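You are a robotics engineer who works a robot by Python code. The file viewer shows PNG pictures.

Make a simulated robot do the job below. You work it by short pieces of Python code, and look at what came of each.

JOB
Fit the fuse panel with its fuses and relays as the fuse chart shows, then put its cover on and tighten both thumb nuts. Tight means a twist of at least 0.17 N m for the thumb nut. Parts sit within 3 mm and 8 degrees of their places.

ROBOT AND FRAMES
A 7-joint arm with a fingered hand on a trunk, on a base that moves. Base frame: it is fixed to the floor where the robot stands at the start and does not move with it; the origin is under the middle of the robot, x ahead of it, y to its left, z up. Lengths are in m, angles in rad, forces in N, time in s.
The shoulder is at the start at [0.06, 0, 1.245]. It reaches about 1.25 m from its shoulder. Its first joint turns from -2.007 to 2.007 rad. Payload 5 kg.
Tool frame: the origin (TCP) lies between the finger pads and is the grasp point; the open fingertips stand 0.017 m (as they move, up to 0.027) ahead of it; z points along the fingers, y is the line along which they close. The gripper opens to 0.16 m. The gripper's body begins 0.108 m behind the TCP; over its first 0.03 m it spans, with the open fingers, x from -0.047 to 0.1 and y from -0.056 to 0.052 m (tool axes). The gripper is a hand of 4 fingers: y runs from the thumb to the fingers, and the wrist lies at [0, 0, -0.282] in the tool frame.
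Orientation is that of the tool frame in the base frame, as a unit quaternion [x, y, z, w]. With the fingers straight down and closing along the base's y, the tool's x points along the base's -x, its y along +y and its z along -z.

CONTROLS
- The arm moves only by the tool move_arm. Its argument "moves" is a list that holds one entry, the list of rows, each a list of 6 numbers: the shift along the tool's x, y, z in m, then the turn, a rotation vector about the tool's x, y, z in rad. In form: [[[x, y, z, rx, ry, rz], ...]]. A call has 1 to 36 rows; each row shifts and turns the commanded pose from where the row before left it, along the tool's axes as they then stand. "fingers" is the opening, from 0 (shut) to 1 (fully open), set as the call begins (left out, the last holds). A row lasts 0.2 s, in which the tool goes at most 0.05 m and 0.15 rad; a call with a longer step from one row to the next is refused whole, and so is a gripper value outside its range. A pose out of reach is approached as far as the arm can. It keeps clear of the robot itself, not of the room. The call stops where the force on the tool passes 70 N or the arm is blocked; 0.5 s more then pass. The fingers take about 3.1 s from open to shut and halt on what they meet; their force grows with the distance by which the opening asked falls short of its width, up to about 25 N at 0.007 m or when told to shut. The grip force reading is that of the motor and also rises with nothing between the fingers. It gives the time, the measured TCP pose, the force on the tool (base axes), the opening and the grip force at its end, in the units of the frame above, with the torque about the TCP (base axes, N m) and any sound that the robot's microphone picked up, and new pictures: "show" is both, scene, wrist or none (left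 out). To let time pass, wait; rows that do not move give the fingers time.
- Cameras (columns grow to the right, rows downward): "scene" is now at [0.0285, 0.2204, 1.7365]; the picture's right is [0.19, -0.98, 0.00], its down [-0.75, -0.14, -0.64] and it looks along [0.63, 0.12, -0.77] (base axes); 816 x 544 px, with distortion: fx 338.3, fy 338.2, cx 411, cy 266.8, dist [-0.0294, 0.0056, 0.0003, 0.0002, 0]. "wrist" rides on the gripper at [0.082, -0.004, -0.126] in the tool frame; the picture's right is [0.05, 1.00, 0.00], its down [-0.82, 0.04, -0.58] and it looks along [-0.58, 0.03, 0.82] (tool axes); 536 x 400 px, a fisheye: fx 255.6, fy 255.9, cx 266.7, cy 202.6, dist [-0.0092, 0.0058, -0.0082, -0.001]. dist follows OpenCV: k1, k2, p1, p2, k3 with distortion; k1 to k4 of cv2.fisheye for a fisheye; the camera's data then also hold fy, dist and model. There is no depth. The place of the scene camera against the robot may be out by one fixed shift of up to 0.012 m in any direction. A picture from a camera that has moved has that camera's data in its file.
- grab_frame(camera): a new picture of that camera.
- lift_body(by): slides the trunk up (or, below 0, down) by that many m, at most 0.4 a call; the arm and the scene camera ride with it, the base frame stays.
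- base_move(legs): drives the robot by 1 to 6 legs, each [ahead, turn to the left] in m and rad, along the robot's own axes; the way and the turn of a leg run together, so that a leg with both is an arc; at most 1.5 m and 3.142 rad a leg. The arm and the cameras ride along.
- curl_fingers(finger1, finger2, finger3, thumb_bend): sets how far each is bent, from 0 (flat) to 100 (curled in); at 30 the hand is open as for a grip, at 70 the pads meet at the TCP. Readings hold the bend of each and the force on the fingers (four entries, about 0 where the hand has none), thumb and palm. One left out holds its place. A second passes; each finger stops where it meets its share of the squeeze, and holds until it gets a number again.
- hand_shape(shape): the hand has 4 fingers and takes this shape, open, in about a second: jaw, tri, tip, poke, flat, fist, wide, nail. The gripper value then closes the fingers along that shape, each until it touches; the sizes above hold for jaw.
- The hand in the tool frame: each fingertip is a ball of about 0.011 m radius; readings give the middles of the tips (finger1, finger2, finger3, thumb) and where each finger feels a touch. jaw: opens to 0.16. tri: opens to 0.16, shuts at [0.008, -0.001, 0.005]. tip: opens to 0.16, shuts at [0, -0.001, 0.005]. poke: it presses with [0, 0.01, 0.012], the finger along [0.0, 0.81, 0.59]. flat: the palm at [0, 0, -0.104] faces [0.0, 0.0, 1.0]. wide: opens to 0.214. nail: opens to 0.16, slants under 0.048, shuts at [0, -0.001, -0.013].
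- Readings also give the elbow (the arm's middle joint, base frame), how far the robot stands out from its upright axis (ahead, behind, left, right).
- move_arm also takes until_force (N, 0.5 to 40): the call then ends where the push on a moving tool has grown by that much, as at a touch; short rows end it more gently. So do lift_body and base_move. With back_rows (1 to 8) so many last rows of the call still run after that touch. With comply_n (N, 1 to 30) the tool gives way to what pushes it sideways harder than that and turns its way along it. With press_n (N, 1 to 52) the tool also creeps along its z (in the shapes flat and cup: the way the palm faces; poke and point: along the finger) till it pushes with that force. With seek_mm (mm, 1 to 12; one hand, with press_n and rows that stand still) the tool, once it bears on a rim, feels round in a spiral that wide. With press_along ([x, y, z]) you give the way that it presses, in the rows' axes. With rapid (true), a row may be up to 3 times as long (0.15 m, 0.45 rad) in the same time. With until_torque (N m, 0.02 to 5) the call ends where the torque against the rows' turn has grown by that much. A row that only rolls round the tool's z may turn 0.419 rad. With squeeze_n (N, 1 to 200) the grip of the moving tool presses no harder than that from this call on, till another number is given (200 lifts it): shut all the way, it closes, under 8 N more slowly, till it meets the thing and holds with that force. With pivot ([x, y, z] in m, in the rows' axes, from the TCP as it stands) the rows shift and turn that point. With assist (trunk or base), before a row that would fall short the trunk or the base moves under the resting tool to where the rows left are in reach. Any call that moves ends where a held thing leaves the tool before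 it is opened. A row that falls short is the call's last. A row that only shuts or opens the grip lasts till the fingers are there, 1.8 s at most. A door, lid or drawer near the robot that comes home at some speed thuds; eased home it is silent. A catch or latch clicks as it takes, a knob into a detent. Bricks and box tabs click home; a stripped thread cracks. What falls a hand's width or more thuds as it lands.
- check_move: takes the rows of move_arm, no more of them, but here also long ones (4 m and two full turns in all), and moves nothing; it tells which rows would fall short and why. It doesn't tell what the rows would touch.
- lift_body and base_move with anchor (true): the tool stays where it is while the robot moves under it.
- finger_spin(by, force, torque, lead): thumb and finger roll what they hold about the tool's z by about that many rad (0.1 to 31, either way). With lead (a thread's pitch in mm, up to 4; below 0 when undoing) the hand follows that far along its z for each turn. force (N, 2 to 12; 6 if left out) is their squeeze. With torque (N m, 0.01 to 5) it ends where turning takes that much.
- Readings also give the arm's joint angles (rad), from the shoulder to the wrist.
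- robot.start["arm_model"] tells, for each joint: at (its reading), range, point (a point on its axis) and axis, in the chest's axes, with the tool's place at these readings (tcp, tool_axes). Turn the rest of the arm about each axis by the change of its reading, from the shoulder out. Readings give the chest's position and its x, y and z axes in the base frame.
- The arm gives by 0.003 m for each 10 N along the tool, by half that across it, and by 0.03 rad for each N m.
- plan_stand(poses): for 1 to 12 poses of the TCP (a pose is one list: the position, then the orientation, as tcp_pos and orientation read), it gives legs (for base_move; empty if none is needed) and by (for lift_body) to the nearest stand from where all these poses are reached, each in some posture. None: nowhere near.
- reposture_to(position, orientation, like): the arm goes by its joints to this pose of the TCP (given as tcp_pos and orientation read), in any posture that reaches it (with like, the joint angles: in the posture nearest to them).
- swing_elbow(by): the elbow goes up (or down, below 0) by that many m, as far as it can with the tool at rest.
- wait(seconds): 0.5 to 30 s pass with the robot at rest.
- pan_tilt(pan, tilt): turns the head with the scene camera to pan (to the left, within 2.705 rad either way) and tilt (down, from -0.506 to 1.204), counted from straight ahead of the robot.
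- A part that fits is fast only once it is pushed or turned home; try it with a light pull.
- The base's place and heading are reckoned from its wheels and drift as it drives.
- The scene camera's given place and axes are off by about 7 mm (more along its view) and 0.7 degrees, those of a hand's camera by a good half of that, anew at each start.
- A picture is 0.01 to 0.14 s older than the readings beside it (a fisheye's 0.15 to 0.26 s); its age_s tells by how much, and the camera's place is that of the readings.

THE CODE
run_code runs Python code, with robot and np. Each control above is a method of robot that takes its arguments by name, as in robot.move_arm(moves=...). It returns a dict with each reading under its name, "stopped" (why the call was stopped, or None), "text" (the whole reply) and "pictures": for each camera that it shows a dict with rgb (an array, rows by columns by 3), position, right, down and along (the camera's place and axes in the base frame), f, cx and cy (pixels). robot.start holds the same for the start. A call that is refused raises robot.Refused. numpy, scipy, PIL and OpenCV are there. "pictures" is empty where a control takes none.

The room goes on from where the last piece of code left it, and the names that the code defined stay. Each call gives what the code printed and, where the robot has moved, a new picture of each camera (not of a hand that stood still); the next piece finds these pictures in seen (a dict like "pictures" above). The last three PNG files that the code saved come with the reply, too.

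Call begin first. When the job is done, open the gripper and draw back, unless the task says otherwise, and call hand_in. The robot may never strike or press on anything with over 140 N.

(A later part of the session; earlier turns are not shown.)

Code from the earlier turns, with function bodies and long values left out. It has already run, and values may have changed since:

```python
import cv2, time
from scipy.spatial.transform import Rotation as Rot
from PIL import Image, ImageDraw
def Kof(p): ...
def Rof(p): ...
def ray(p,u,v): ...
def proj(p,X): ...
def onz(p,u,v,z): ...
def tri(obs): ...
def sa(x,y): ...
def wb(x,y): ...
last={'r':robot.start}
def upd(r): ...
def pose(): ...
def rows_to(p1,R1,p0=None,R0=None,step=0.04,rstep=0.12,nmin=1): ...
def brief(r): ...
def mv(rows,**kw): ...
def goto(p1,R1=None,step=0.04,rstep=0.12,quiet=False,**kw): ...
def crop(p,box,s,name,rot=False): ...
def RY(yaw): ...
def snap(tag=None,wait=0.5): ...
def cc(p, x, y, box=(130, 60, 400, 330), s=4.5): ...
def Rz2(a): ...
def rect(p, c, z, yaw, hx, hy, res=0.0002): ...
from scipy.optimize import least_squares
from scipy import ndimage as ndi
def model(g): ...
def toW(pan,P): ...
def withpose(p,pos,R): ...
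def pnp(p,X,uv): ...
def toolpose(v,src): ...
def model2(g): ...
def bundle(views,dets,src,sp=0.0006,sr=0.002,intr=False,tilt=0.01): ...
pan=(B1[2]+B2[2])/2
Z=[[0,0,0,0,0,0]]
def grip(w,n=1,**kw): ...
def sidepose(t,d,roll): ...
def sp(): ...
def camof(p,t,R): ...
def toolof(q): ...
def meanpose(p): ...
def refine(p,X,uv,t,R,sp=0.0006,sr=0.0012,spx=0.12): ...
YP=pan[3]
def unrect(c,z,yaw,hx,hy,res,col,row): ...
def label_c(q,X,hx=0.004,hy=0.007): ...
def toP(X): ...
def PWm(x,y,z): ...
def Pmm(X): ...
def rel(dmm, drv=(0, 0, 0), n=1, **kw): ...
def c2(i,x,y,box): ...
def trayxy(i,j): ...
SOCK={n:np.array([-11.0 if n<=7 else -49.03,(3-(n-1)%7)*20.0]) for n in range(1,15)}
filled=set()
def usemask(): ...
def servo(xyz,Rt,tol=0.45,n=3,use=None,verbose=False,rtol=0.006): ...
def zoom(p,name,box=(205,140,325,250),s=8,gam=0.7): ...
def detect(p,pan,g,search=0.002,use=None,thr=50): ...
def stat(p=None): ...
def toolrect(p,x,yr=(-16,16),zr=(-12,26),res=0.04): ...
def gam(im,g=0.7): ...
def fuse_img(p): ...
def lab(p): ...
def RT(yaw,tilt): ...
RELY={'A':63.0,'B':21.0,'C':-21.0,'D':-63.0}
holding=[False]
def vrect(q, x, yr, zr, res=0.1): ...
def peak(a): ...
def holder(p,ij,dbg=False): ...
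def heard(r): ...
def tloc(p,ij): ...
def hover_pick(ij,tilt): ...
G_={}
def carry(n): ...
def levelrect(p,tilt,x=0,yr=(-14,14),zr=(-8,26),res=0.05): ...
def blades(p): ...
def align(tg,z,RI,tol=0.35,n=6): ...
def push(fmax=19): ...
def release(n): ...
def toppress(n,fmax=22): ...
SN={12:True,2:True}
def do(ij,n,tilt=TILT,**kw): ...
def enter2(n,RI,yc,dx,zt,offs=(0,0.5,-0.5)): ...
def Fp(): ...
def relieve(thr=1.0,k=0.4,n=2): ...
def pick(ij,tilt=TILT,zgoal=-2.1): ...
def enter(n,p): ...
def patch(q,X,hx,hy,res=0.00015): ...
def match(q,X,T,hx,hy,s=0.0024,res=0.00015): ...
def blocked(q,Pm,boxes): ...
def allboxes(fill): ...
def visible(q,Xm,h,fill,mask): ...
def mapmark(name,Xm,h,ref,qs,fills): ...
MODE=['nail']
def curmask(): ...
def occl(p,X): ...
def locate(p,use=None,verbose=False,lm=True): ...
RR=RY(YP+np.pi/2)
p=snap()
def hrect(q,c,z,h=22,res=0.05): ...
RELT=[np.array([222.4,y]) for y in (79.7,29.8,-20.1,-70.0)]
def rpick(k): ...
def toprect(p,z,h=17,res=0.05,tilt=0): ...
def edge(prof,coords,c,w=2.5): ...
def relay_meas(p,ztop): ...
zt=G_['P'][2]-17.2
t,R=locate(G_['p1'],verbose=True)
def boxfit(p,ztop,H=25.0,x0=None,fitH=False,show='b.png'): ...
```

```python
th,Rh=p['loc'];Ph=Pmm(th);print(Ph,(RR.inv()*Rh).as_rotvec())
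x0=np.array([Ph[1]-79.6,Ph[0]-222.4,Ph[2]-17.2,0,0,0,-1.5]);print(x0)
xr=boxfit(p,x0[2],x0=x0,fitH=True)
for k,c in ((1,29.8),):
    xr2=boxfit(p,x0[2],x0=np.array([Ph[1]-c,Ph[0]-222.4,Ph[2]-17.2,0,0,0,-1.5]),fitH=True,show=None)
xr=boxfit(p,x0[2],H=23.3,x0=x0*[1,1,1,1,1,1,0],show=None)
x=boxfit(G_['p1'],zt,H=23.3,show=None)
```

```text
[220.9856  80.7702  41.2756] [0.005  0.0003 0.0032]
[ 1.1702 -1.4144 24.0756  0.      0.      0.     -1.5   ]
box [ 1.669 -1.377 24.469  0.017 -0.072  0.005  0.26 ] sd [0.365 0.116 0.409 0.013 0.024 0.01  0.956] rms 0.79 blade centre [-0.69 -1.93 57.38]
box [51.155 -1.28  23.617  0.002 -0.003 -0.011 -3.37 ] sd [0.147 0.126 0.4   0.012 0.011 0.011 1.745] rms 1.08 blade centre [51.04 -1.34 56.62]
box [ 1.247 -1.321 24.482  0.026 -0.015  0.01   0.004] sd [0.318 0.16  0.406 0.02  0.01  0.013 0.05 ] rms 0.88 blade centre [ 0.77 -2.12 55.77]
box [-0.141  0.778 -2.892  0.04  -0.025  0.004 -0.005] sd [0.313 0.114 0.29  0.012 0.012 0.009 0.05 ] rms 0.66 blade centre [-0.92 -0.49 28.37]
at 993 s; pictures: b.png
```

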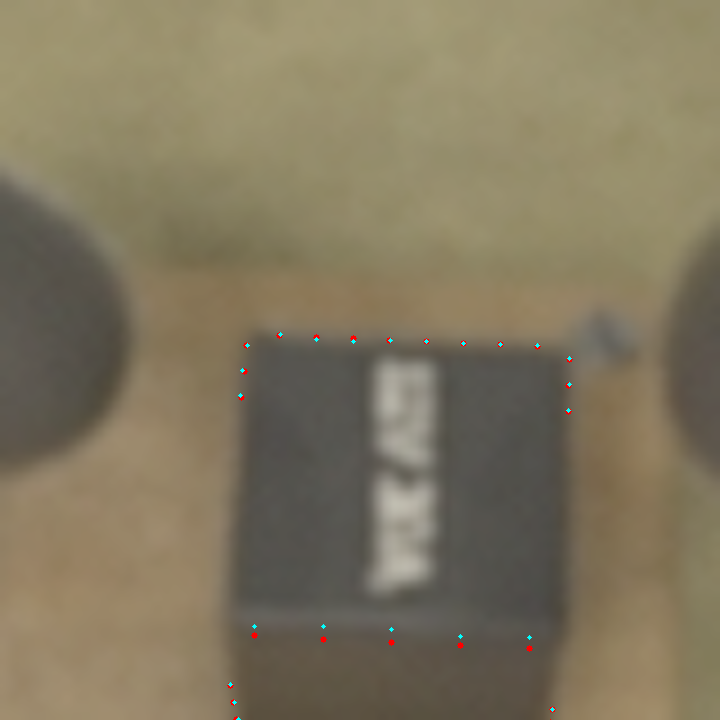

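```python
def rcarry(name,roll,yl,dx):
    RI=RT(YP+np.pi/2,-roll); tg=np.array([42.07+yl,RELY[name]+dx]); G_.update(RI=RI,tg=tg)
    r=rel((0,0,82-Pmm(pose()[0])[2]),n=4)
    r=goto(PWm(*tg,82),RI,step=0.02,quiet=True); r=goto(PWm(*tg,50),RI,step=0.01,quiet=True)
    p,P=align(tg,46,RI,tol=0.6,n=2); stat(); z0=zoom(p,None,box=(205,130,325,240),s=5)
    p,P=align(tg,39,RI,tol=0.3,n=6); z1=zoom(p,None,box=(205,130,325,240),s=5)
    return [z0,z1]
zs=rcarry('D',0.04,0.6,-0.3)
for k in range(5):
    r=rel((0,0,-2),n=4,until_force=4); p=snap(); P=Pmm(locate(p)[0]); print(P.round(2),bool(r['stopped'])); stat()
    if r['stopped'] or last['r']['mean force'][2]>2.5: break
zs.append(zoom(p,None,box=(205,130,325,240),s=5)); Image.fromarray(np.hstack(zs)).save('a.png')
```

```text
aligned [ 42.92 -62.59  45.84] err [-0.25 -0.71  0.16] n 0 it 2
  F [-0.22, 0.03, -0.12] T [-0.01, -0.03, 0.03] ff [0.1, 16.0, 0.1, 0.0, 16.0, 0.0] gf 16.2 w 0.1381 bend [0.0, 65.0, 1.0, 65.0] touch [None, [0.0006, 0.0136, 0.0056], None, [-0.0002, -0.0123, 0.0037]] 
  aligned [ 43.04 -63.31  38.87] err [-0.37  0.01  0.13] n 0 it 4
[ 42.24 -63.93  36.33] False
  F [0.08, -0.12, -0.07] T [0.0, -0.02, -0.01] ff [0.1, 16.1, 0.0, 0.0, 16.0, 0.0] gf 15.7 w 0.1381 bend [0.0, 65.0, 1.0, 65.0] touch [None, [0.0, 0.0136, 0.0058], None, [-0.0006, -0.012, 0.0031]] 
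[ 43.03 -63.83  33.66] False
  F [1.46, 0.37, 0.63] T [0.02, -0.08, 0.03] ff [0.0, 15.8, 0.0, 0.0, 17.9, 0.1] gf 17.1 w 0.1381 bend [0.0, 65.0, 1.0, 65.0] touch [None, [-0.0002, 0.0137, 0.0058], None, [0.0009, -0.0122, 0.0038]] 
[ 42.95 -63.49  33.62] True
  F [0.86, -0.11, 0.81] T [0.01, -0.06, -0.03] ff [0.0, 16.5, 0.0, 0.1, 18.4, 0.1] gf 17.3 w 0.1378 bend [0.0, 65.0, 1.0, 65.0] touch [None, [0.0, 0.0137, 0.0062], None, [0.0001, -0.012, 0.0042]]
at 1011 s; pictures: scene, wrist, a.png
```

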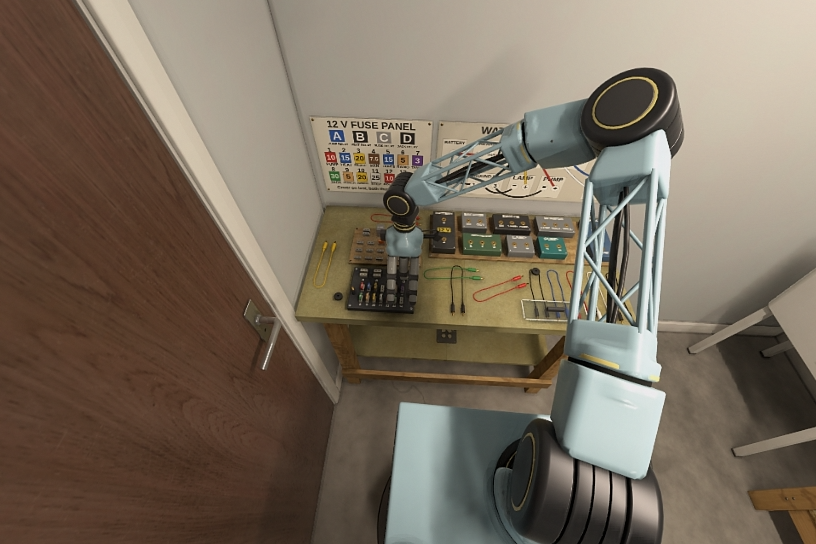

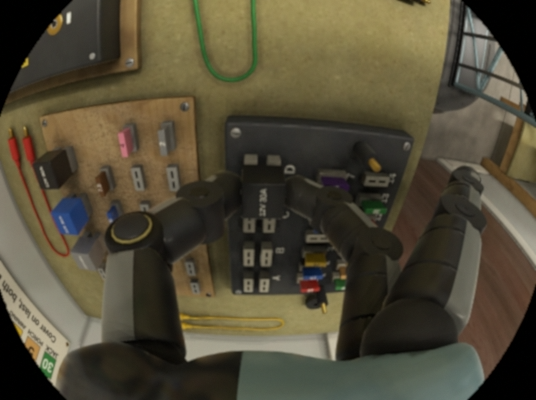

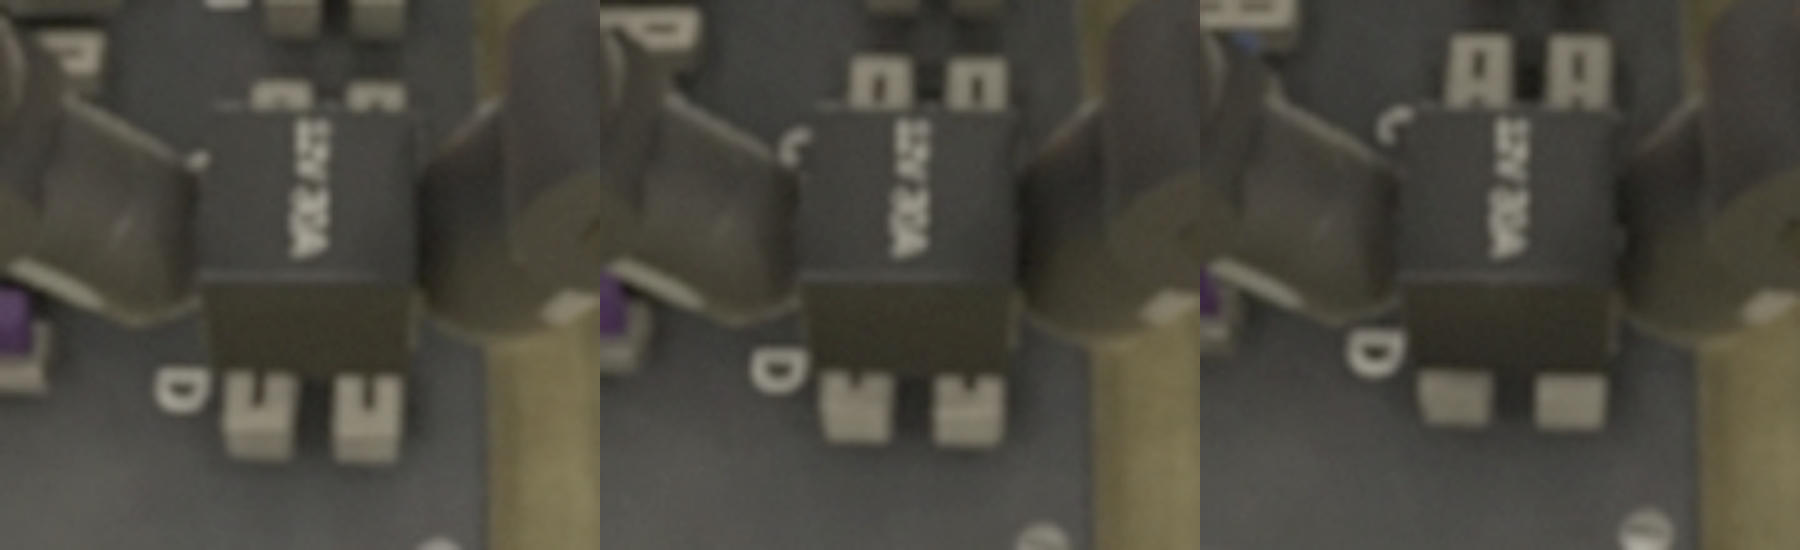

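```python
MASKR=np.zeros((400,536),np.uint8)
cv2.fillPoly(MASKR,[np.array([(40,400),(98,215),(150,198),(182,176),(212,166),(238,166),(238,161),(290,161),(290,170),(322,180),(360,203),(405,232),(420,212),(443,160),(495,163),(510,400),(335,345),(350,280),(318,246),(290,222),(238,222),(230,238),(205,248),(168,268),(197,345)],np.int32)],1)
t,R=locate(p,verbose=True); print((R*G_['RI'].inv()).as_rotvec(),G_['tg'])
```

```text
slots 12 marks 4 corr [-0.2 -0.3 -0.5 -1.1  0.2  0.6] px 0.051 tcp(panel) [ 42.74 -63.71  33.13]
[-0.0004  0.0003 -0.0007] [ 42.67 -63.3 ]
at 1011 s; pictures: none, as the robot has not moved
```

```python
for d in ((1.5,0,0),(-3,0,0),(1.5,0.3,0)):
    r=rel(d,n=3); p=snap(wait=0.8); print(Pmm(locate(p)[0]).round(2),Fp().round(2))
```

```text
[ 43.36 -63.47  33.35] [-1.87 -0.2   0.6 ]
[ 42.28 -64.14  33.56] [3.08 1.09 0.28]
[ 42.82 -63.83  33.53] [0.1  0.39 0.36]
at 1016 s; pictures: scene, wrist
```

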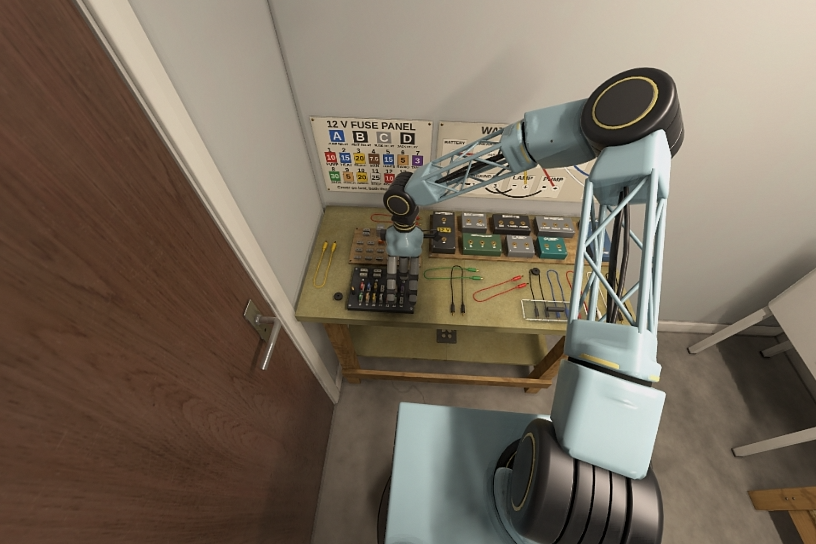

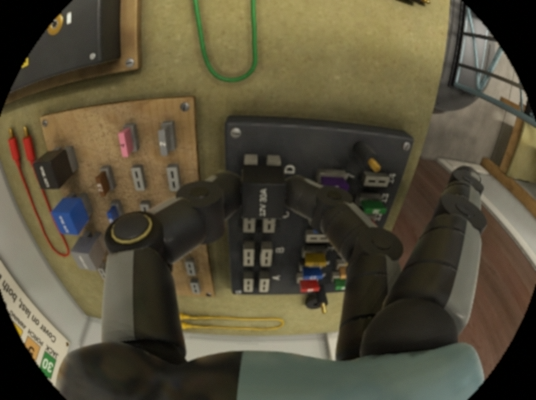

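```python
def rpush(fmax=30,n=12):
    got=False
    for k in range(n):
        r=rel((0,0,-2.5),n=4,until_force=12); h=heard(r)
        p=snap(); h+=heard(last['r']); P=Pmm(locate(p)[0]); r=last['r']
        print('  push',P.round(1),Fp().round(1),r['finger forces'][1],r['finger forces'][4],[tc for tc in (r.get('touch') or []) if tc],h)
        got=got or any('snap' in x for x in h)
        if got or r['mean force'][2]>fmax: break
    zoom(p,'a.png',box=(205,130,325,240),s=6)
    return got
got=rpush(); print(got)
```

```text
push [ 42.8 -63.6  32.5] [1.2 0.1 4.6] 17.1 18.4 [[-0.0005, 0.0135, 0.0055], [0.0005, -0.0123, 0.0038]] []
  push [ 42.6 -63.6  31.3] [ 1.9 -0.3  5.5] 17.2 19.3 [[-0.0004, 0.0139, 0.0063], [0.0004, -0.0118, 0.0039]] []
  push [ 42.7 -63.5  30.1] [ 2.  -0.1 10. ] 18.2 20.4 [[0.0001, 0.0145, 0.0064], [-0.0007, -0.0117, 0.0038]] []
  push [ 42.7 -63.5  29.1] [ 1.5 -1.2 13.2] 19.2 21.1 [[-0.0004, 0.0145, 0.0056], [-0.0002, -0.0115, 0.0037]] []
  push [ 42.6 -63.3  27.7] [ 1.2 -1.3 17.1] 20.4 22.0 [[0.0001, 0.0144, 0.0051], [0.0004, -0.0121, 0.0025]] []
  push [ 42.8 -63.2  24.3] [ 1.2 -1.7 13.4] 19.8 21.1 [[0.0006, 0.0138, 0.0044], [0.0002, -0.0116, 0.0033]] ['heard: snap']
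True
at 1025 s; pictures: scene, wrist, a.png
```

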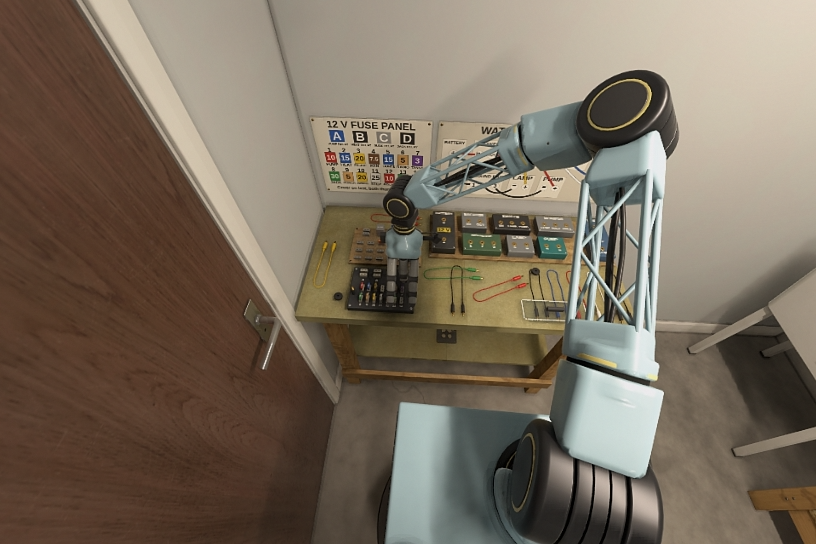

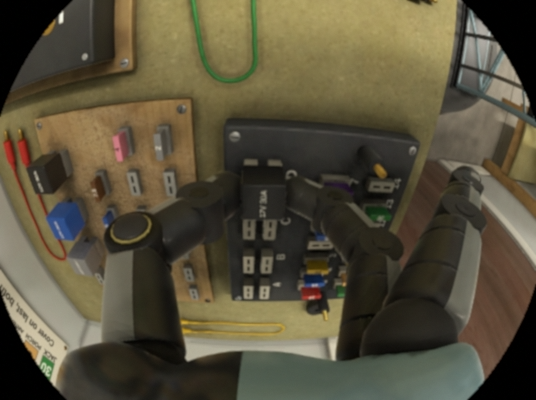

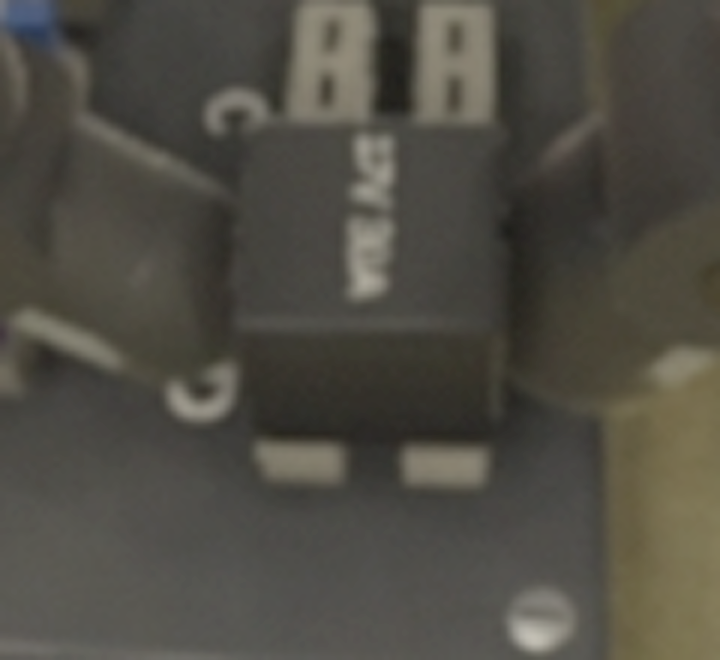

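```python
def rrelease(name):
    F=last['r']['mean force'][2]
    rel((0,0,max(0,F-2)*0.33),n=3); grip(0.036,n=3); stat(); rel((0,0,25),n=4); holding[0]=False; filled.add(name); SN[name]=True
    rel((0,0,25),n=2)
rrelease('D')
upd(robot.hand_shape(shape='nail')); MODE[0]='nail'; r=grip(0.0143,n=14,squeeze_n=200); stat()
def pick2(ij,tilt,zgoal=-1.9):
    holding[0]=False
    for att in range(3):
        p,P=hover_pick(ij,tilt)
        r=rel((0,0,-3.1-P[2]),n=12,until_force=6)
        for k in range(4):
            p=snap();P,R,info=tloc(p,ij);print('down',P.round(2),[float(x) for x in info],bool(r['stopped']));stat()
            F=last['r']['mean force'][2]
            if F>4 or (P[2]<zgoal and F>1.8) or P[2]<zgoal-0.9 or k==3: break
            r=rel((0,0,-0.9),n=2)
        own=any(tc is not None and abs(tc[1])<0.015 for tc in (last['r'].get('touch') or []))
        if P[2]<-1.3 or (P[2]<-0.5 and not own): break
        rel((0,0,5),n=2)
    else: raise RuntimeError('cannot get down')
    z0=zoom(p,None,s=4)
    grip(0.005,n=1,squeeze_n=2); stat(); upd(robot.curl_fingers(finger1=0,finger3=0)); stat()
    r=grip(0.0085,n=1,squeeze_n=200); stat()
    for k in range(10):
        ff=last['r']['finger forces']
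        if (ff[1]+ff[4])/2>7.5 or last['r']['bend'][2]>9 or max(ff[1],ff[4])<1: break
        upd(robot.wait(seconds=0.5)); stat()
    upd(robot.curl_fingers(finger1=0,finger3=0)); upd(robot.wait(seconds=1.5)); stat(); relieve(); p=snap(); stat()
    P,R,info=tloc(p,ij);print('gripped',P.round(2));z1=zoom(p,None,s=4)
    G_.update(ij=ij,P=P,tilt=tilt); Image.fromarray(np.hstack([z0,z1])).save('a.png')
def lift2():
    ff=last['r']['finger forces']; assert min(ff[1],ff[4])>3
    r=rel((0,0,2.5),n=3);upd(robot.wait(seconds=0.7));relieve()
    r=rel((0,0,2.5),n=3);upd(robot.wait(seconds=0.7));relieve();p=snap(wait=2.0);stat();zoom(p,'a.png',s=5);ff=last['r']['finger forces']
    if min(ff[1],ff[4])<3 or r['stopped']: raise RuntimeError('lost')
    holding[0]=True
pick2((0,4),-0.035)
```

```text
F [0.74, -0.06, 2.12] T [-0.03, -0.02, 0.01] ff [0.0, 0.1, 0.0, 0.0, 0.0, 0.0] gf 0.1 w 0.0376 bend [1.0, 61.0, 1.0, 60.0] touch None 
  F [0.05, 0.04, 0.02] T [0.0, -0.02, -0.03] ff [0.1, 0.0, 0.0, 0.0, 0.1, 0.1] gf 0.0 w 0.0137 bend [1.0, 72.0, 2.0, 57.0] touch None 
hover [177.22 -49.52   4.04] [-0.002  0.004 -0.003] (np.float64(-0.39), np.float64(-15.7), np.float64(20.5), 2) w 0.0137 it 6
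down [176.02 -48.87  -3.38] [-0.07, -17.6, 22.1, 2.0] False
  F [-0.54, -0.59, 2.93] T [0.07, 0.0, 0.01] ff [0.0, 3.6, 0.1, 0.1, 0.0, 0.0] gf 0.0 w 0.0142 bend [1.0, 72.0, 2.0, 57.0] touch [None, [-0.0002, 0.0262, -0.0041], None, None] 
  F [-0.37, -0.55, 3.83] T [0.1, 0.01, 0.03] ff [0.0, 3.2, 1.0, 0.0, 2.0, 0.1] gf 1.5 w 0.0128 bend [8.0, 72.0, 8.0, 58.0] touch [None, [0.0002, 0.0178, -0.0039], [-0.0332, 0.0916, -0.0175], [-0.0001, -0.0101, -0.0053]] 
  F [-0.19, 0.12, 3.29] T [0.06, 0.0, 0.01] ff [0.1, 3.8, 0.0, 0.1, 1.5, 0.0] gf 2.5 w 0.1268 bend [6.0, 72.0, 7.0, 58.0] touch [None, [0.0, 0.0184, -0.0034], None, [-0.0007, -0.01, -0.0051]] 
  F [0.01, 0.1, 3.4] T [0.05, 0.01, 0.0] ff [0.0, 6.6, 0.0, 0.0, 4.7, 0.1] gf 7.7 w 0.0126 bend [8.0, 72.0, 7.0, 58.0] touch [None, [0.0003, 0.0137, -0.0027], None, [0.0006, -0.0101, -0.0042]] 
  F [-0.3, 0.0, 3.26] T [0.07, 0.01, -0.02] ff [0.1, 10.2, 0.0, 0.1, 8.4, 0.1] gf 11.9 w 0.0118 bend [15.0, 72.0, 14.0, 58.0] touch [None, [-0.0005, 0.0121, -0.0028], None, [-0.0003, -0.0105, -0.0033]] 
  F [-0.02, 0.24, 3.75] T [0.05, 0.0, -0.01] ff [0.1, 12.4, 0.0, 0.0, 10.6, 0.1] gf 11.7 w 0.1276 bend [3.0, 72.0, 0.0, 58.0] touch [None, [0.0, 0.0113, -0.0034], None, [-0.0003, -0.01, -0.0031]] 
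  F [-0.12, 0.07, 3.74] T [0.04, 0.04, -0.01] ff [0.0, 12.5, 0.0, 0.0, 10.7, 0.1] gf 11.2 w 0.1276 bend [3.0, 72.0, 0.0, 58.0] touch [None, [0.0003, 0.0121, -0.0033], None, [-0.0006, -0.0101, -0.0024]] 
gripped [176.15 -48.95  -2.9 ]
at 1057 s; pictures: scene, wrist, a.png
```

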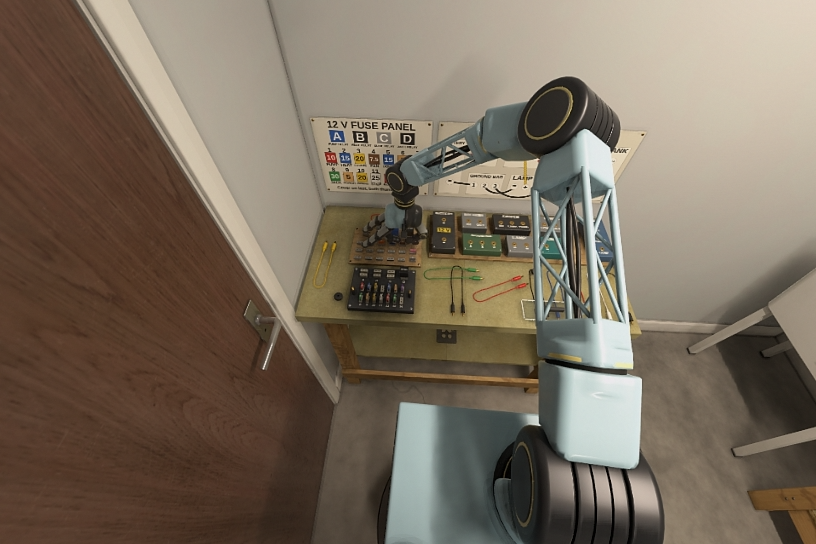

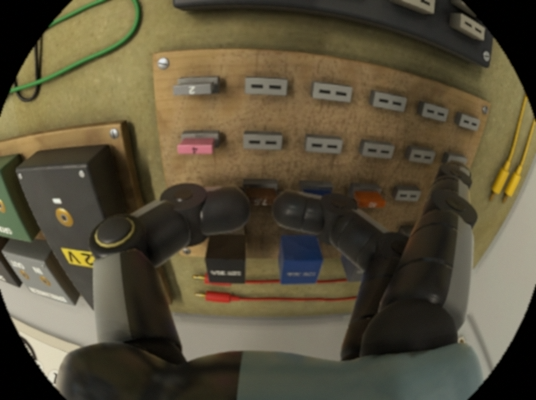

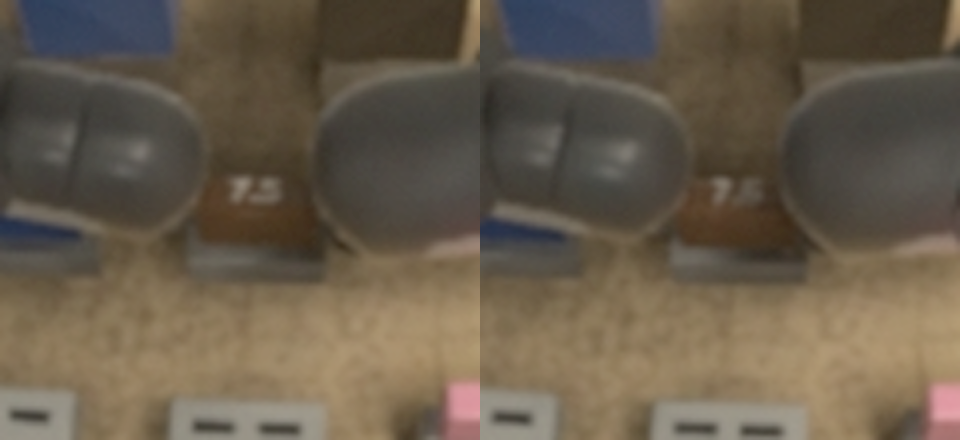

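```python
def finish(n):
    p=carry(n); assert enter(n,p),'not entered'
    got=push(13); release(n)
    if not got: got=toppress(n)
    print('snap',got); SN[n]=got
lift2(); finish(4)
```

```text
F [-0.38, -0.05, 0.03] T [0.01, 0.0, -0.01] ff [0.0, 9.3, 0.0, 0.0, 9.4, 0.0] gf 9.3 w 0.1275 bend [4.0, 72.0, 0.0, 58.0] touch [None, [0.0001, 0.0082, -0.0029], None, [0.0001, -0.0107, -0.0024]] 
at [-11.1   -0.23  29.75] rot err [-0.0038  0.0026 -0.0002] iters 1
  F [0.2, -0.03, -0.06] T [0.01, 0.03, -0.03] ff [0.0, 9.3, 0.0, 0.0, 9.2, 0.1] gf 9.0 w 0.1275 bend [4.0, 72.0, 0.0, 58.0] touch [None, [-0.0003, 0.0087, -0.0035], None, [-0.0004, -0.0104, -0.0015]] 
blades y -0.43 tip 16.81 (exp 16.45) dx vision -0.05 pick -0.40 contrast 14
  aligned [-11.85  -0.1   21.82] err [ 0.41 -0.1  -0.26] n 20 it 2
  aligned [-11.3   -0.06  18.91] err [-0.13 -0.13 -0.55] n 22 it 2
  enter [-12.22   0.39  14.71] depth 1.86 F [0.2, -0.35, 1.03] True
  F [0.2, -0.35, 1.03] T [0.01, 0.02, -0.02] ff [0.0, 10.5, 0.0, 0.1, 10.1, 0.0] gf 10.1 w 0.1275 bend [4.0, 72.0, 0.0, 58.0] touch [None, [0.0004, 0.0084, -0.0027], None, [-0.0005, -0.0093, -0.0023]] 
  push z 13.7 [-0.25, 0.39, 5.28] 11.9 11.6 []
  push z 13.5 [0.13, -0.53, 7.6] 12.8 13.1 []
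  push z 10.5 [2.67, -0.22, 10.11] 15.1 14.7 []
  push z 8.9 [4.55, 0.39, 10.31] 11.2 18.1 []
  push z 8.5 [5.36, -0.79, 14.82] 13.1 21.6 []
  F [-0.1, 0.1, -0.3] T [0.02, -0.02, 0.02] ff [0.1, 0.1, 0.0, 0.0, 0.0, 0.0] gf 0.1 w 0.0188 bend [1.0, 71.0, 1.0, 56.0] touch None 
  aligned [-10.73  -0.06  20.16] err [-0.27  0.06  0.84] n 21 it 2
  top touch z 13.43 [0.38, -0.42, 2.3]
  push z 13.4 [0.37, -0.38, 6.14] 3.1 4.6 []
  push z 12.7 [0.7, 0.99, 12.25] 4.5 12.3 []
  push z 12.0 [0.35, 1.58, 16.63] 7.6 10.0 []
  push z 9.1 [-5.25, -0.52, 12.37] 7.7 8.4 []
  push z 8.5 [-7.69, -3.61, 19.11] 18.7 9.6 []
  push z 8.2 [-5.36, -3.09, 23.46] 25.1 13.4 []
  top end z 7.52 [-5.59, -3.25, 23.27]
snap False
at 1115 s; pictures: scene, wrist, b.png, c.png, a.png
```

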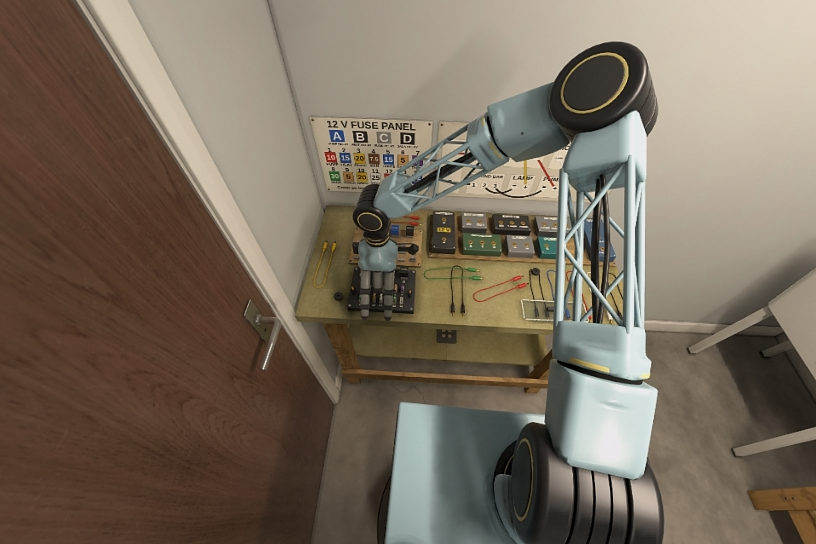

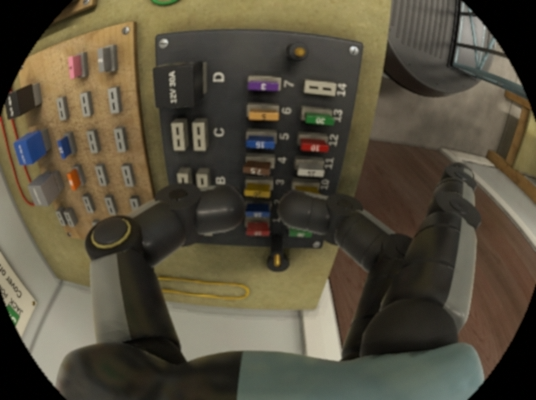

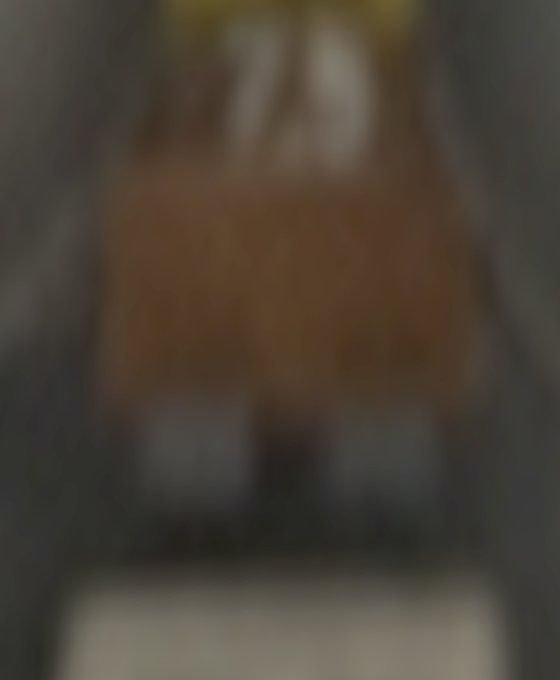

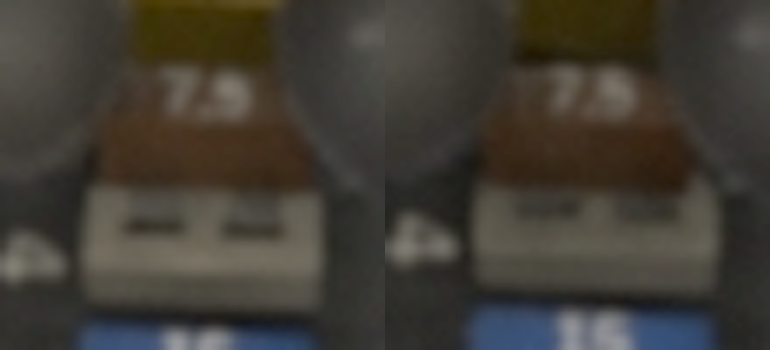

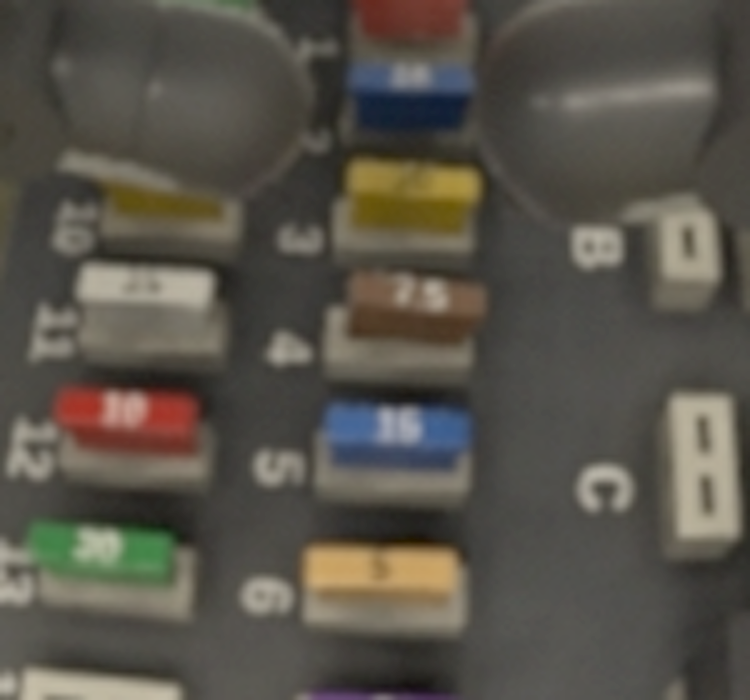

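```python
SOUNDS=[]
def upd(r):
    last['r']=r
    for l in r['text'].split('\n'):
        if 'heard' in l: SOUNDS.append((r['t'],l)); print('   >>',r['t'],l)
    return r
def look(yaw,xyz):
    r=goto(PWm(*xyz),RY(yaw) if np.isscalar(yaw) else yaw,rstep=0.14,quiet=True); p=snap(); t,R=locate(p,verbose=True); return camof(p,t,R)
def xrect(q,y,xr,zr,res=0.05):  # vertical plane y=const; right=+x
    X,Zz=np.meshgrid(np.arange(xr[0],xr[1],res)+res/2,np.arange(zr[1],zr[0],-res)-res/2)
    uv=proj(q,toW(pan,np.c_[X.ravel(),np.full(X.size,y),Zz.ravel()]/1000)).astype(np.float32)
    return cv2.remap(q['rgb'],uv[:,0].reshape(X.shape),uv[:,1].reshape(X.shape),cv2.INTER_CUBIC)
r=rel((0,0,10),n=1)
q1=look(YP+np.pi/2,(-11,80,48)); q2=look(YP+np.pi/2,(-11,10,48))
im=rect(q1,PWm(-11,0,0),pan[2]+0.0126,YP,0.02,0.05,0.00008)
for x in (-9.55,9.55): im[int((20-x)/0.08),::3]=(0,255,255)
Image.fromarray(gam(im)).save('a.png')
ims=[]
for n in (3,4,5):
    im=gam(xrect(q2,SOCK[n][1]-2.55,(-25,3),(-8,22)))
    for z in (0,12.4): im[int((22-z)/0.05),::4]=(0,255,255)
    for x in (-20.55,-1.45): im[::4,int((x+25)/0.05)]=(0,255,255)
    ims.append(im)
Image.fromarray(np.hstack(ims)).save('b.png')
```

```text
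slots 12 marks 17 corr [ 0.1 -1.2 -0.2  0.1  0.6  0.5] px 0.055 tcp(panel) [-12.11  77.55  48.6 ]
slots 8 marks 15 corr [-0.2 -0.9 -0.3  0.   0.5 -1.7] px 0.06 tcp(panel) [-12.18   7.16  46.39]
at 1119 s; pictures: scene, wrist, a.png, b.png
```

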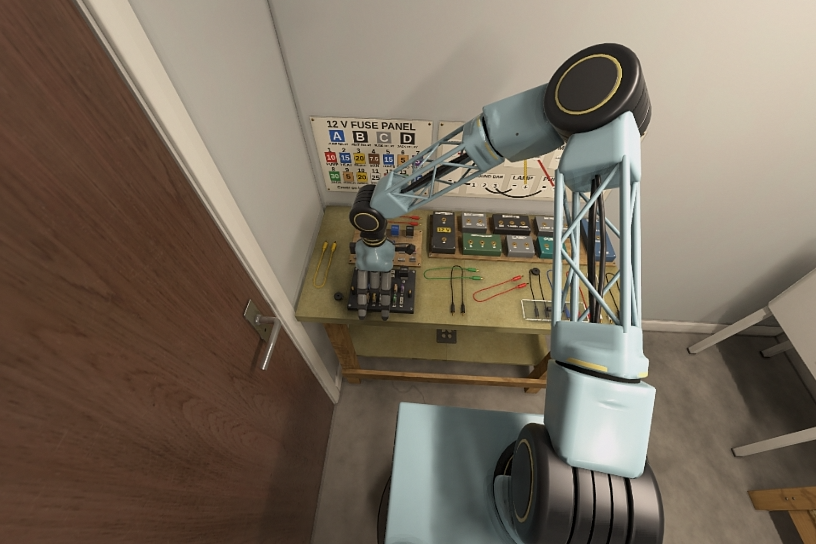

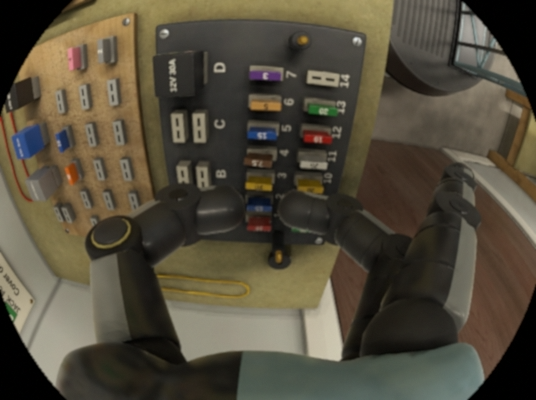

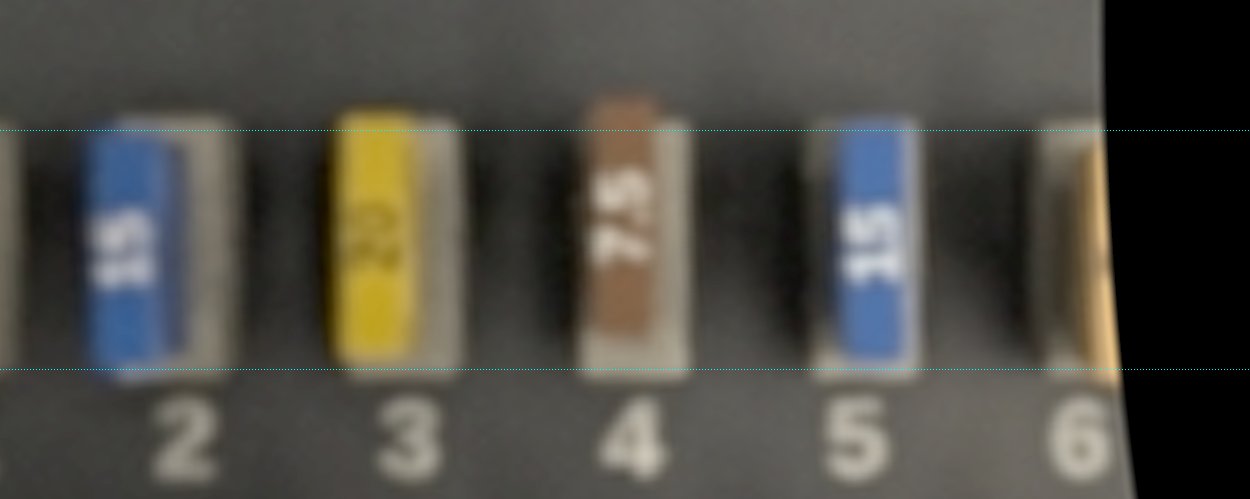

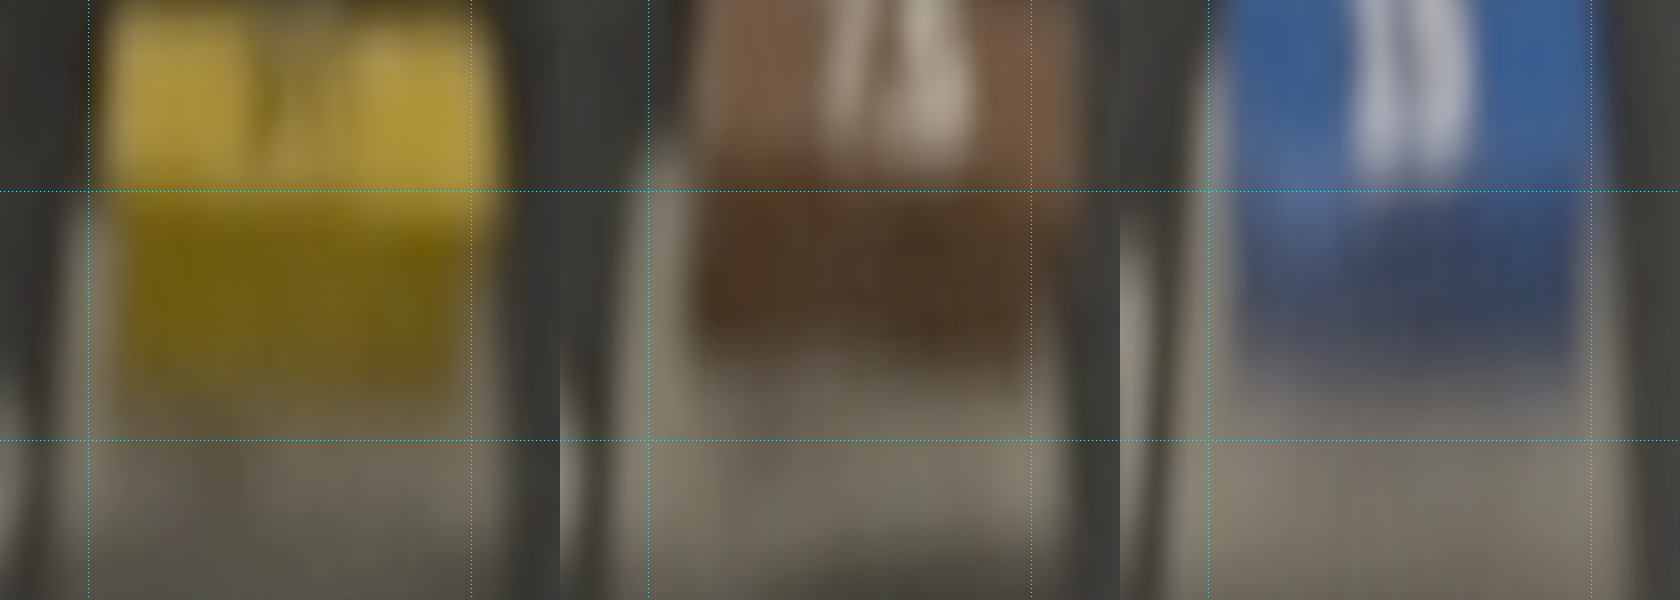

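```python
def nailpress(n,xoff=0.0,fmax=14,w=0.02,tilt=0.05,up=True):
    RI=RT(YP+np.pi/2,tilt); tg=SOCK[n]+np.array([xoff+w*500+8.7,0])
    if Pmm(pose()[0])[2]<20: rel((0,0,10),n=2)
    r=goto(PWm(*tg,26),RI,step=0.015,quiet=True); align(tg,20,RI,tol=0.7,n=2)
    r=rel((0,0,-9),n=14,until_force=4); p=snap(); print('  touch',Pmm(locate(p)[0]).round(2),Fp().round(1),[tc for tc in (last['r'].get('touch') or []) if tc])
    for k in range(8):
        r=rel((0,0,-1.6),n=3); p=snap(); P=Pmm(locate(p)[0]); r=last['r']
        print('  press',P.round(2),Fp().round(1),r['finger forces'][1],r['finger forces'][4],[tc for tc in (r.get('touch') or []) if tc])
        if r['mean force'][2]>fmax or P[2]<10.5: break
    rel((0,0,8),n=4); rel((0,0,8),n=2)
    return P
r=grip(0.0215,n=3); stat()
nailpress(4,xoff=-5,w=0.0215)
r=rel((0,0,20),n=1)
q1=look(YP+np.pi/2,(-11,80,48))
im=rect(q1,PWm(-11,0,0),pan[2]+0.0126,YP,0.02,0.05,0.00008)
for x in (-9.55,9.55): im[int((20-x)/0.08),::3]=(0,255,255)
Image.fromarray(gam(im)).save('a.png')
```

```text
F [-0.13, -0.02, -0.14] T [-0.01, -0.01, 0.01] ff [0.0, 0.0, 0.0, 0.0, 0.0, 0.0] gf 0.0 w 0.0202 bend [2.0, 70.0, 2.0, 55.0] touch None 
  aligned [ 3.88  0.68 19.47] err [-0.43 -0.68  0.53] n 19 it 1
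  touch [ 4.15  1.97 15.65] [ 0.5 -0.2  1.4] [[0.0007, 0.0236, -0.0021]]
  press [ 3.89  2.12 15.31] [0.9 0.1 2.6] 2.2 0.0 [[-0.0003, 0.022, -0.0019]]
   >> 1128.3 heard: snap
  press [ 2.3   1.44 14.18] [-0.7  0.5  5.1] 4.9 0.0 [[0.0007, 0.0207, -0.0008]]
  press [ 3.8   1.99 13.25] [-0.7  0.1  5.6] 5.8 0.0 [[0.0013, 0.0163, -0.0016]]
  press [ 3.98  1.92 13.1 ] [-0.2 -0.2  8.3] 8.0 0.0 [[0.0009, 0.0168, -0.0015]]
  press [ 4.    1.75 12.62] [ 0.   0.7 10.8] 10.2 0.0 [[0.0005, 0.0161, -0.002]]
  press [ 4.2   1.99 12.29] [-0.2 -0.2 13. ] 13.2 0.1 [[0.0015, 0.0186, -0.0015]]
  press [ 3.53  1.87 12.05] [-0.1  0.6 15.6] 15.5 0.0 [[0.0012, 0.0179, -0.0024]]
slots 12 marks 16 corr [-0.3  0.3  0.5 -0.6 -0.2 -0.6] px 0.047 tcp(panel) [-9.99 80.57 48.76]
at 1141 s; pictures: scene, wrist, a.png
```

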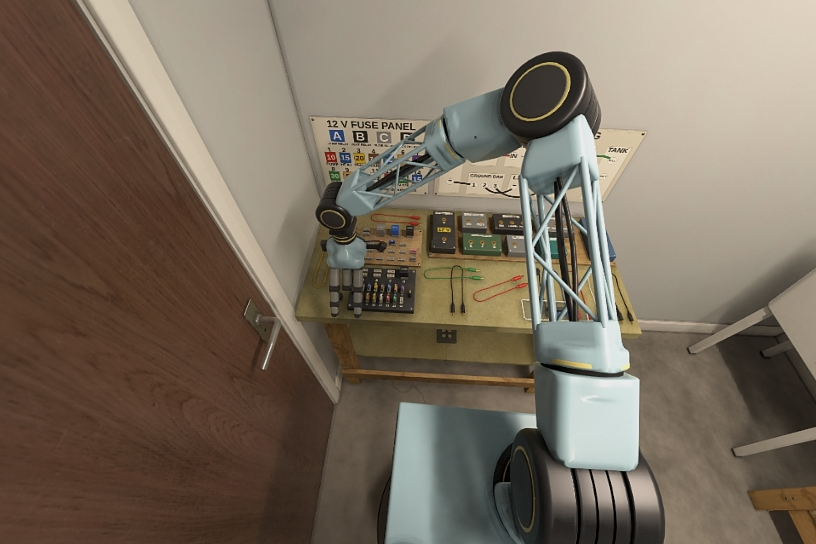

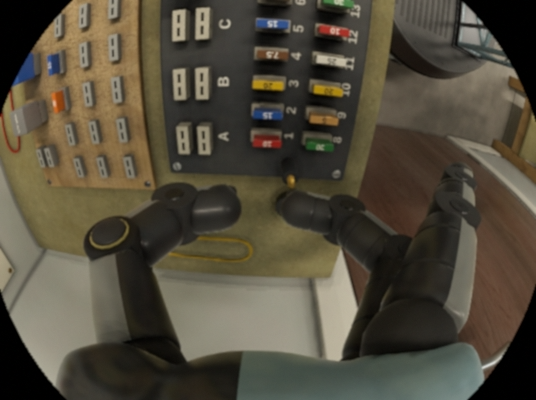

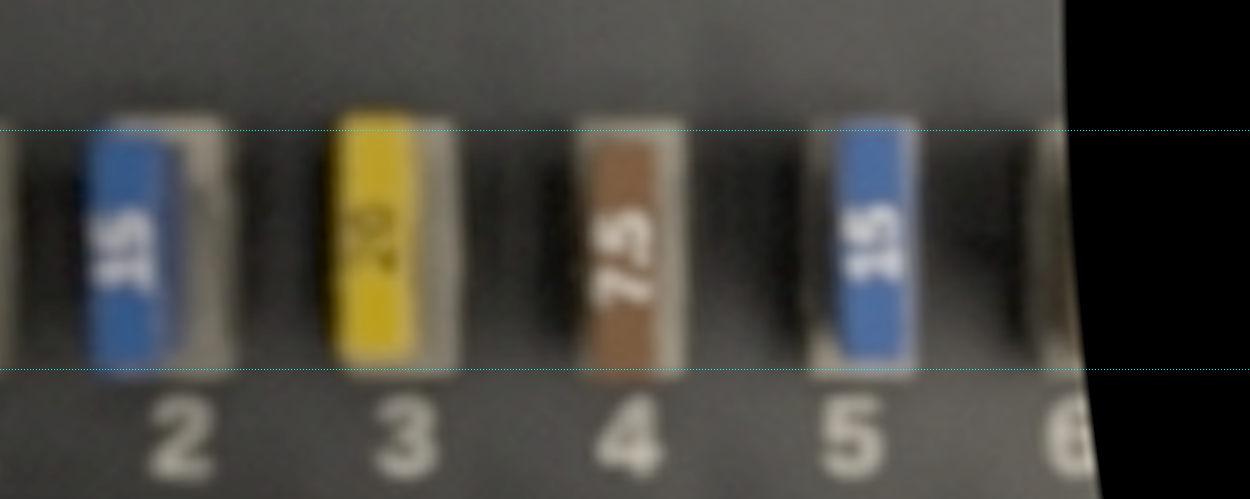

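```python
SN[4]=True
r=rel((0,0,10),n=1)
def finish(n):
    p=carry(n); assert enter(n,p),'not entered'
    k=len(SOUNDS); push(13); release(n)
    SN[n]=len(SOUNDS)>k; print('snap',SN[n])
pick2((0,3),-0.035); lift2(); finish(14)
```

```text
hover [176.36 -12.82   3.07] [-0.002  0.001 -0.   ] (np.float64(0.0), np.float64(-18.5), np.float64(21.9), 0) w 0.0145 it 6
down [176.6  -13.64  -3.16] [0.54, -17.6, 21.5, 0.0] False
  F [-0.05, -0.27, 0.83] T [0.05, 0.02, 0.01] ff [0.0, 0.7, 0.0, 0.0, 0.1, 0.1] gf 0.1 w 0.0145 bend [1.0, 72.0, 5.0, 57.0] touch [None, [0.0004, 0.0271, -0.0037], None, None] 
  F [-0.22, -0.07, 0.92] T [-0.03, -0.01, 0.02] ff [0.0, 1.2, 0.0, 0.0, 1.2, 0.1] gf 1.7 w 0.0125 bend [9.0, 72.0, 7.0, 58.0] touch [None, [-0.0003, 0.009, -0.0025], None, [-0.0011, -0.0102, -0.0055]] 
  F [0.14, 0.36, 0.94] T [-0.03, -0.01, -0.03] ff [0.0, 0.8, 0.1, 0.0, 1.3, 0.0] gf 1.2 w 0.1267 bend [7.0, 72.0, 6.0, 58.0] touch [None, [0.0, 0.0084, -0.0026], None, [0.0001, -0.0103, -0.0056]] 
  F [-0.06, -0.04, 1.08] T [-0.03, -0.02, -0.02] ff [0.1, 4.5, 0.0, 0.1, 4.5, 0.0] gf 7.9 w 0.0118 bend [8.0, 72.0, 8.0, 58.0] touch [None, [0.0002, 0.0105, -0.0037], None, [0.0002, -0.0096, -0.0025]] 
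  F [0.17, 0.18, 1.0] T [0.01, 0.04, 0.03] ff [0.0, 8.1, 0.5, 0.1, 8.1, 0.0] gf 10.9 w 0.0114 bend [16.0, 72.0, 17.0, 58.0] touch [None, [-0.0001, 0.0099, -0.0024], [-0.0342, 0.1044, 0.0082], [0.0004, -0.009, -0.0021]] 
  F [-0.32, 0.54, 1.62] T [0.05, -0.02, 0.0] ff [0.0, 9.5, 0.0, 0.1, 8.8, 0.0] gf 8.8 w 0.132 bend [1.0, 72.0, 3.0, 58.0] touch [None, [-0.0004, 0.0089, -0.0017], None, [0.0008, -0.0092, -0.0023]] 
  F [-0.41, 0.67, 1.95] T [-0.01, 0.0, 0.03] ff [0.0, 9.5, 0.0, 0.0, 8.7, 0.1] gf 9.2 w 0.132 bend [1.0, 72.0, 3.0, 58.0] touch [None, [-0.0002, 0.0095, -0.0025], None, [0.0008, -0.0099, -0.0017]] 
gripped [176.55 -13.43  -2.76]
  F [-0.35, -0.79, -0.08] T [0.01, 0.0, 0.02] ff [0.0, 8.7, 0.0, 0.0, 9.1, 0.0] gf 9.2 w 0.1321 bend [1.0, 72.0, 3.0, 58.0] touch [None, [-0.0005, 0.0099, -0.0022], None, [-0.0005, -0.0101, -0.0027]] 
at [-48.39 -59.65  30.31] rot err [ 0.0008  0.0017 -0.0019] iters 1
  F [-0.45, 0.05, -0.28] T [0.03, 0.02, 0.01] ff [0.0, 8.8, 0.0, 0.1, 8.7, 0.0] gf 8.5 w 0.1321 bend [1.0, 72.0, 3.0, 58.0] touch [None, [-0.0001, 0.009, -0.0016], None, [0.0005, -0.01, -0.002]] 
blades y -0.49 tip 15.89 (exp 16.59) dx vision -0.69 pick -0.00 contrast 11
  aligned [-49.49 -60.47  20.96] err [-0.04  0.06  0.41] n 15 it 1
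  aligned [-49.33 -60.52  17.93] err [-0.2   0.11  0.24] n 13 it 1
  enter [-49.18 -59.85  15.02] depth 1.35 F [-0.14, -0.16, 0.08] True
  F [-0.14, -0.16, 0.08] T [0.01, 0.0, -0.01] ff [0.0, 8.9, 0.0, 0.0, 8.8, 0.0] gf 9.2 w 0.1322 bend [1.0, 72.0, 3.0, 58.0] touch [None, [0.0, 0.0094, -0.0019], None, [0.0006, -0.0096, -0.0026]] 
  push z 14.5 [2.15, 0.06, 4.81] 9.5 11.7 []
  push z 13.3 [0.01, -0.26, 6.26] 16.8 11.0 []
  push z 12.2 [1.62, -0.1, 9.98] 18.6 13.3 []
  push z 11.2 [-0.49, -1.65, 11.74] 21.4 16.1 []
  push z 11.2 [-0.19, -0.66, 2.52] 19.6 9.9 []
   >> 1191.2 heard: snap
  push z 10.9 [0.09, -1.42, 8.51] 22.2 13.8 ['heard: snap']
  F [0.9, -0.8, 0.4] T [-0.01, 0.02, 0.0] ff [0.1, 0.1, 0.1, 0.0, 0.0, 0.0] gf 0.0 w 0.0201 bend [1.0, 71.0, 1.0, 56.0] touch None 
snap True
at 1197 s; pictures: scene, wrist, b.png, c.png, a.png
```

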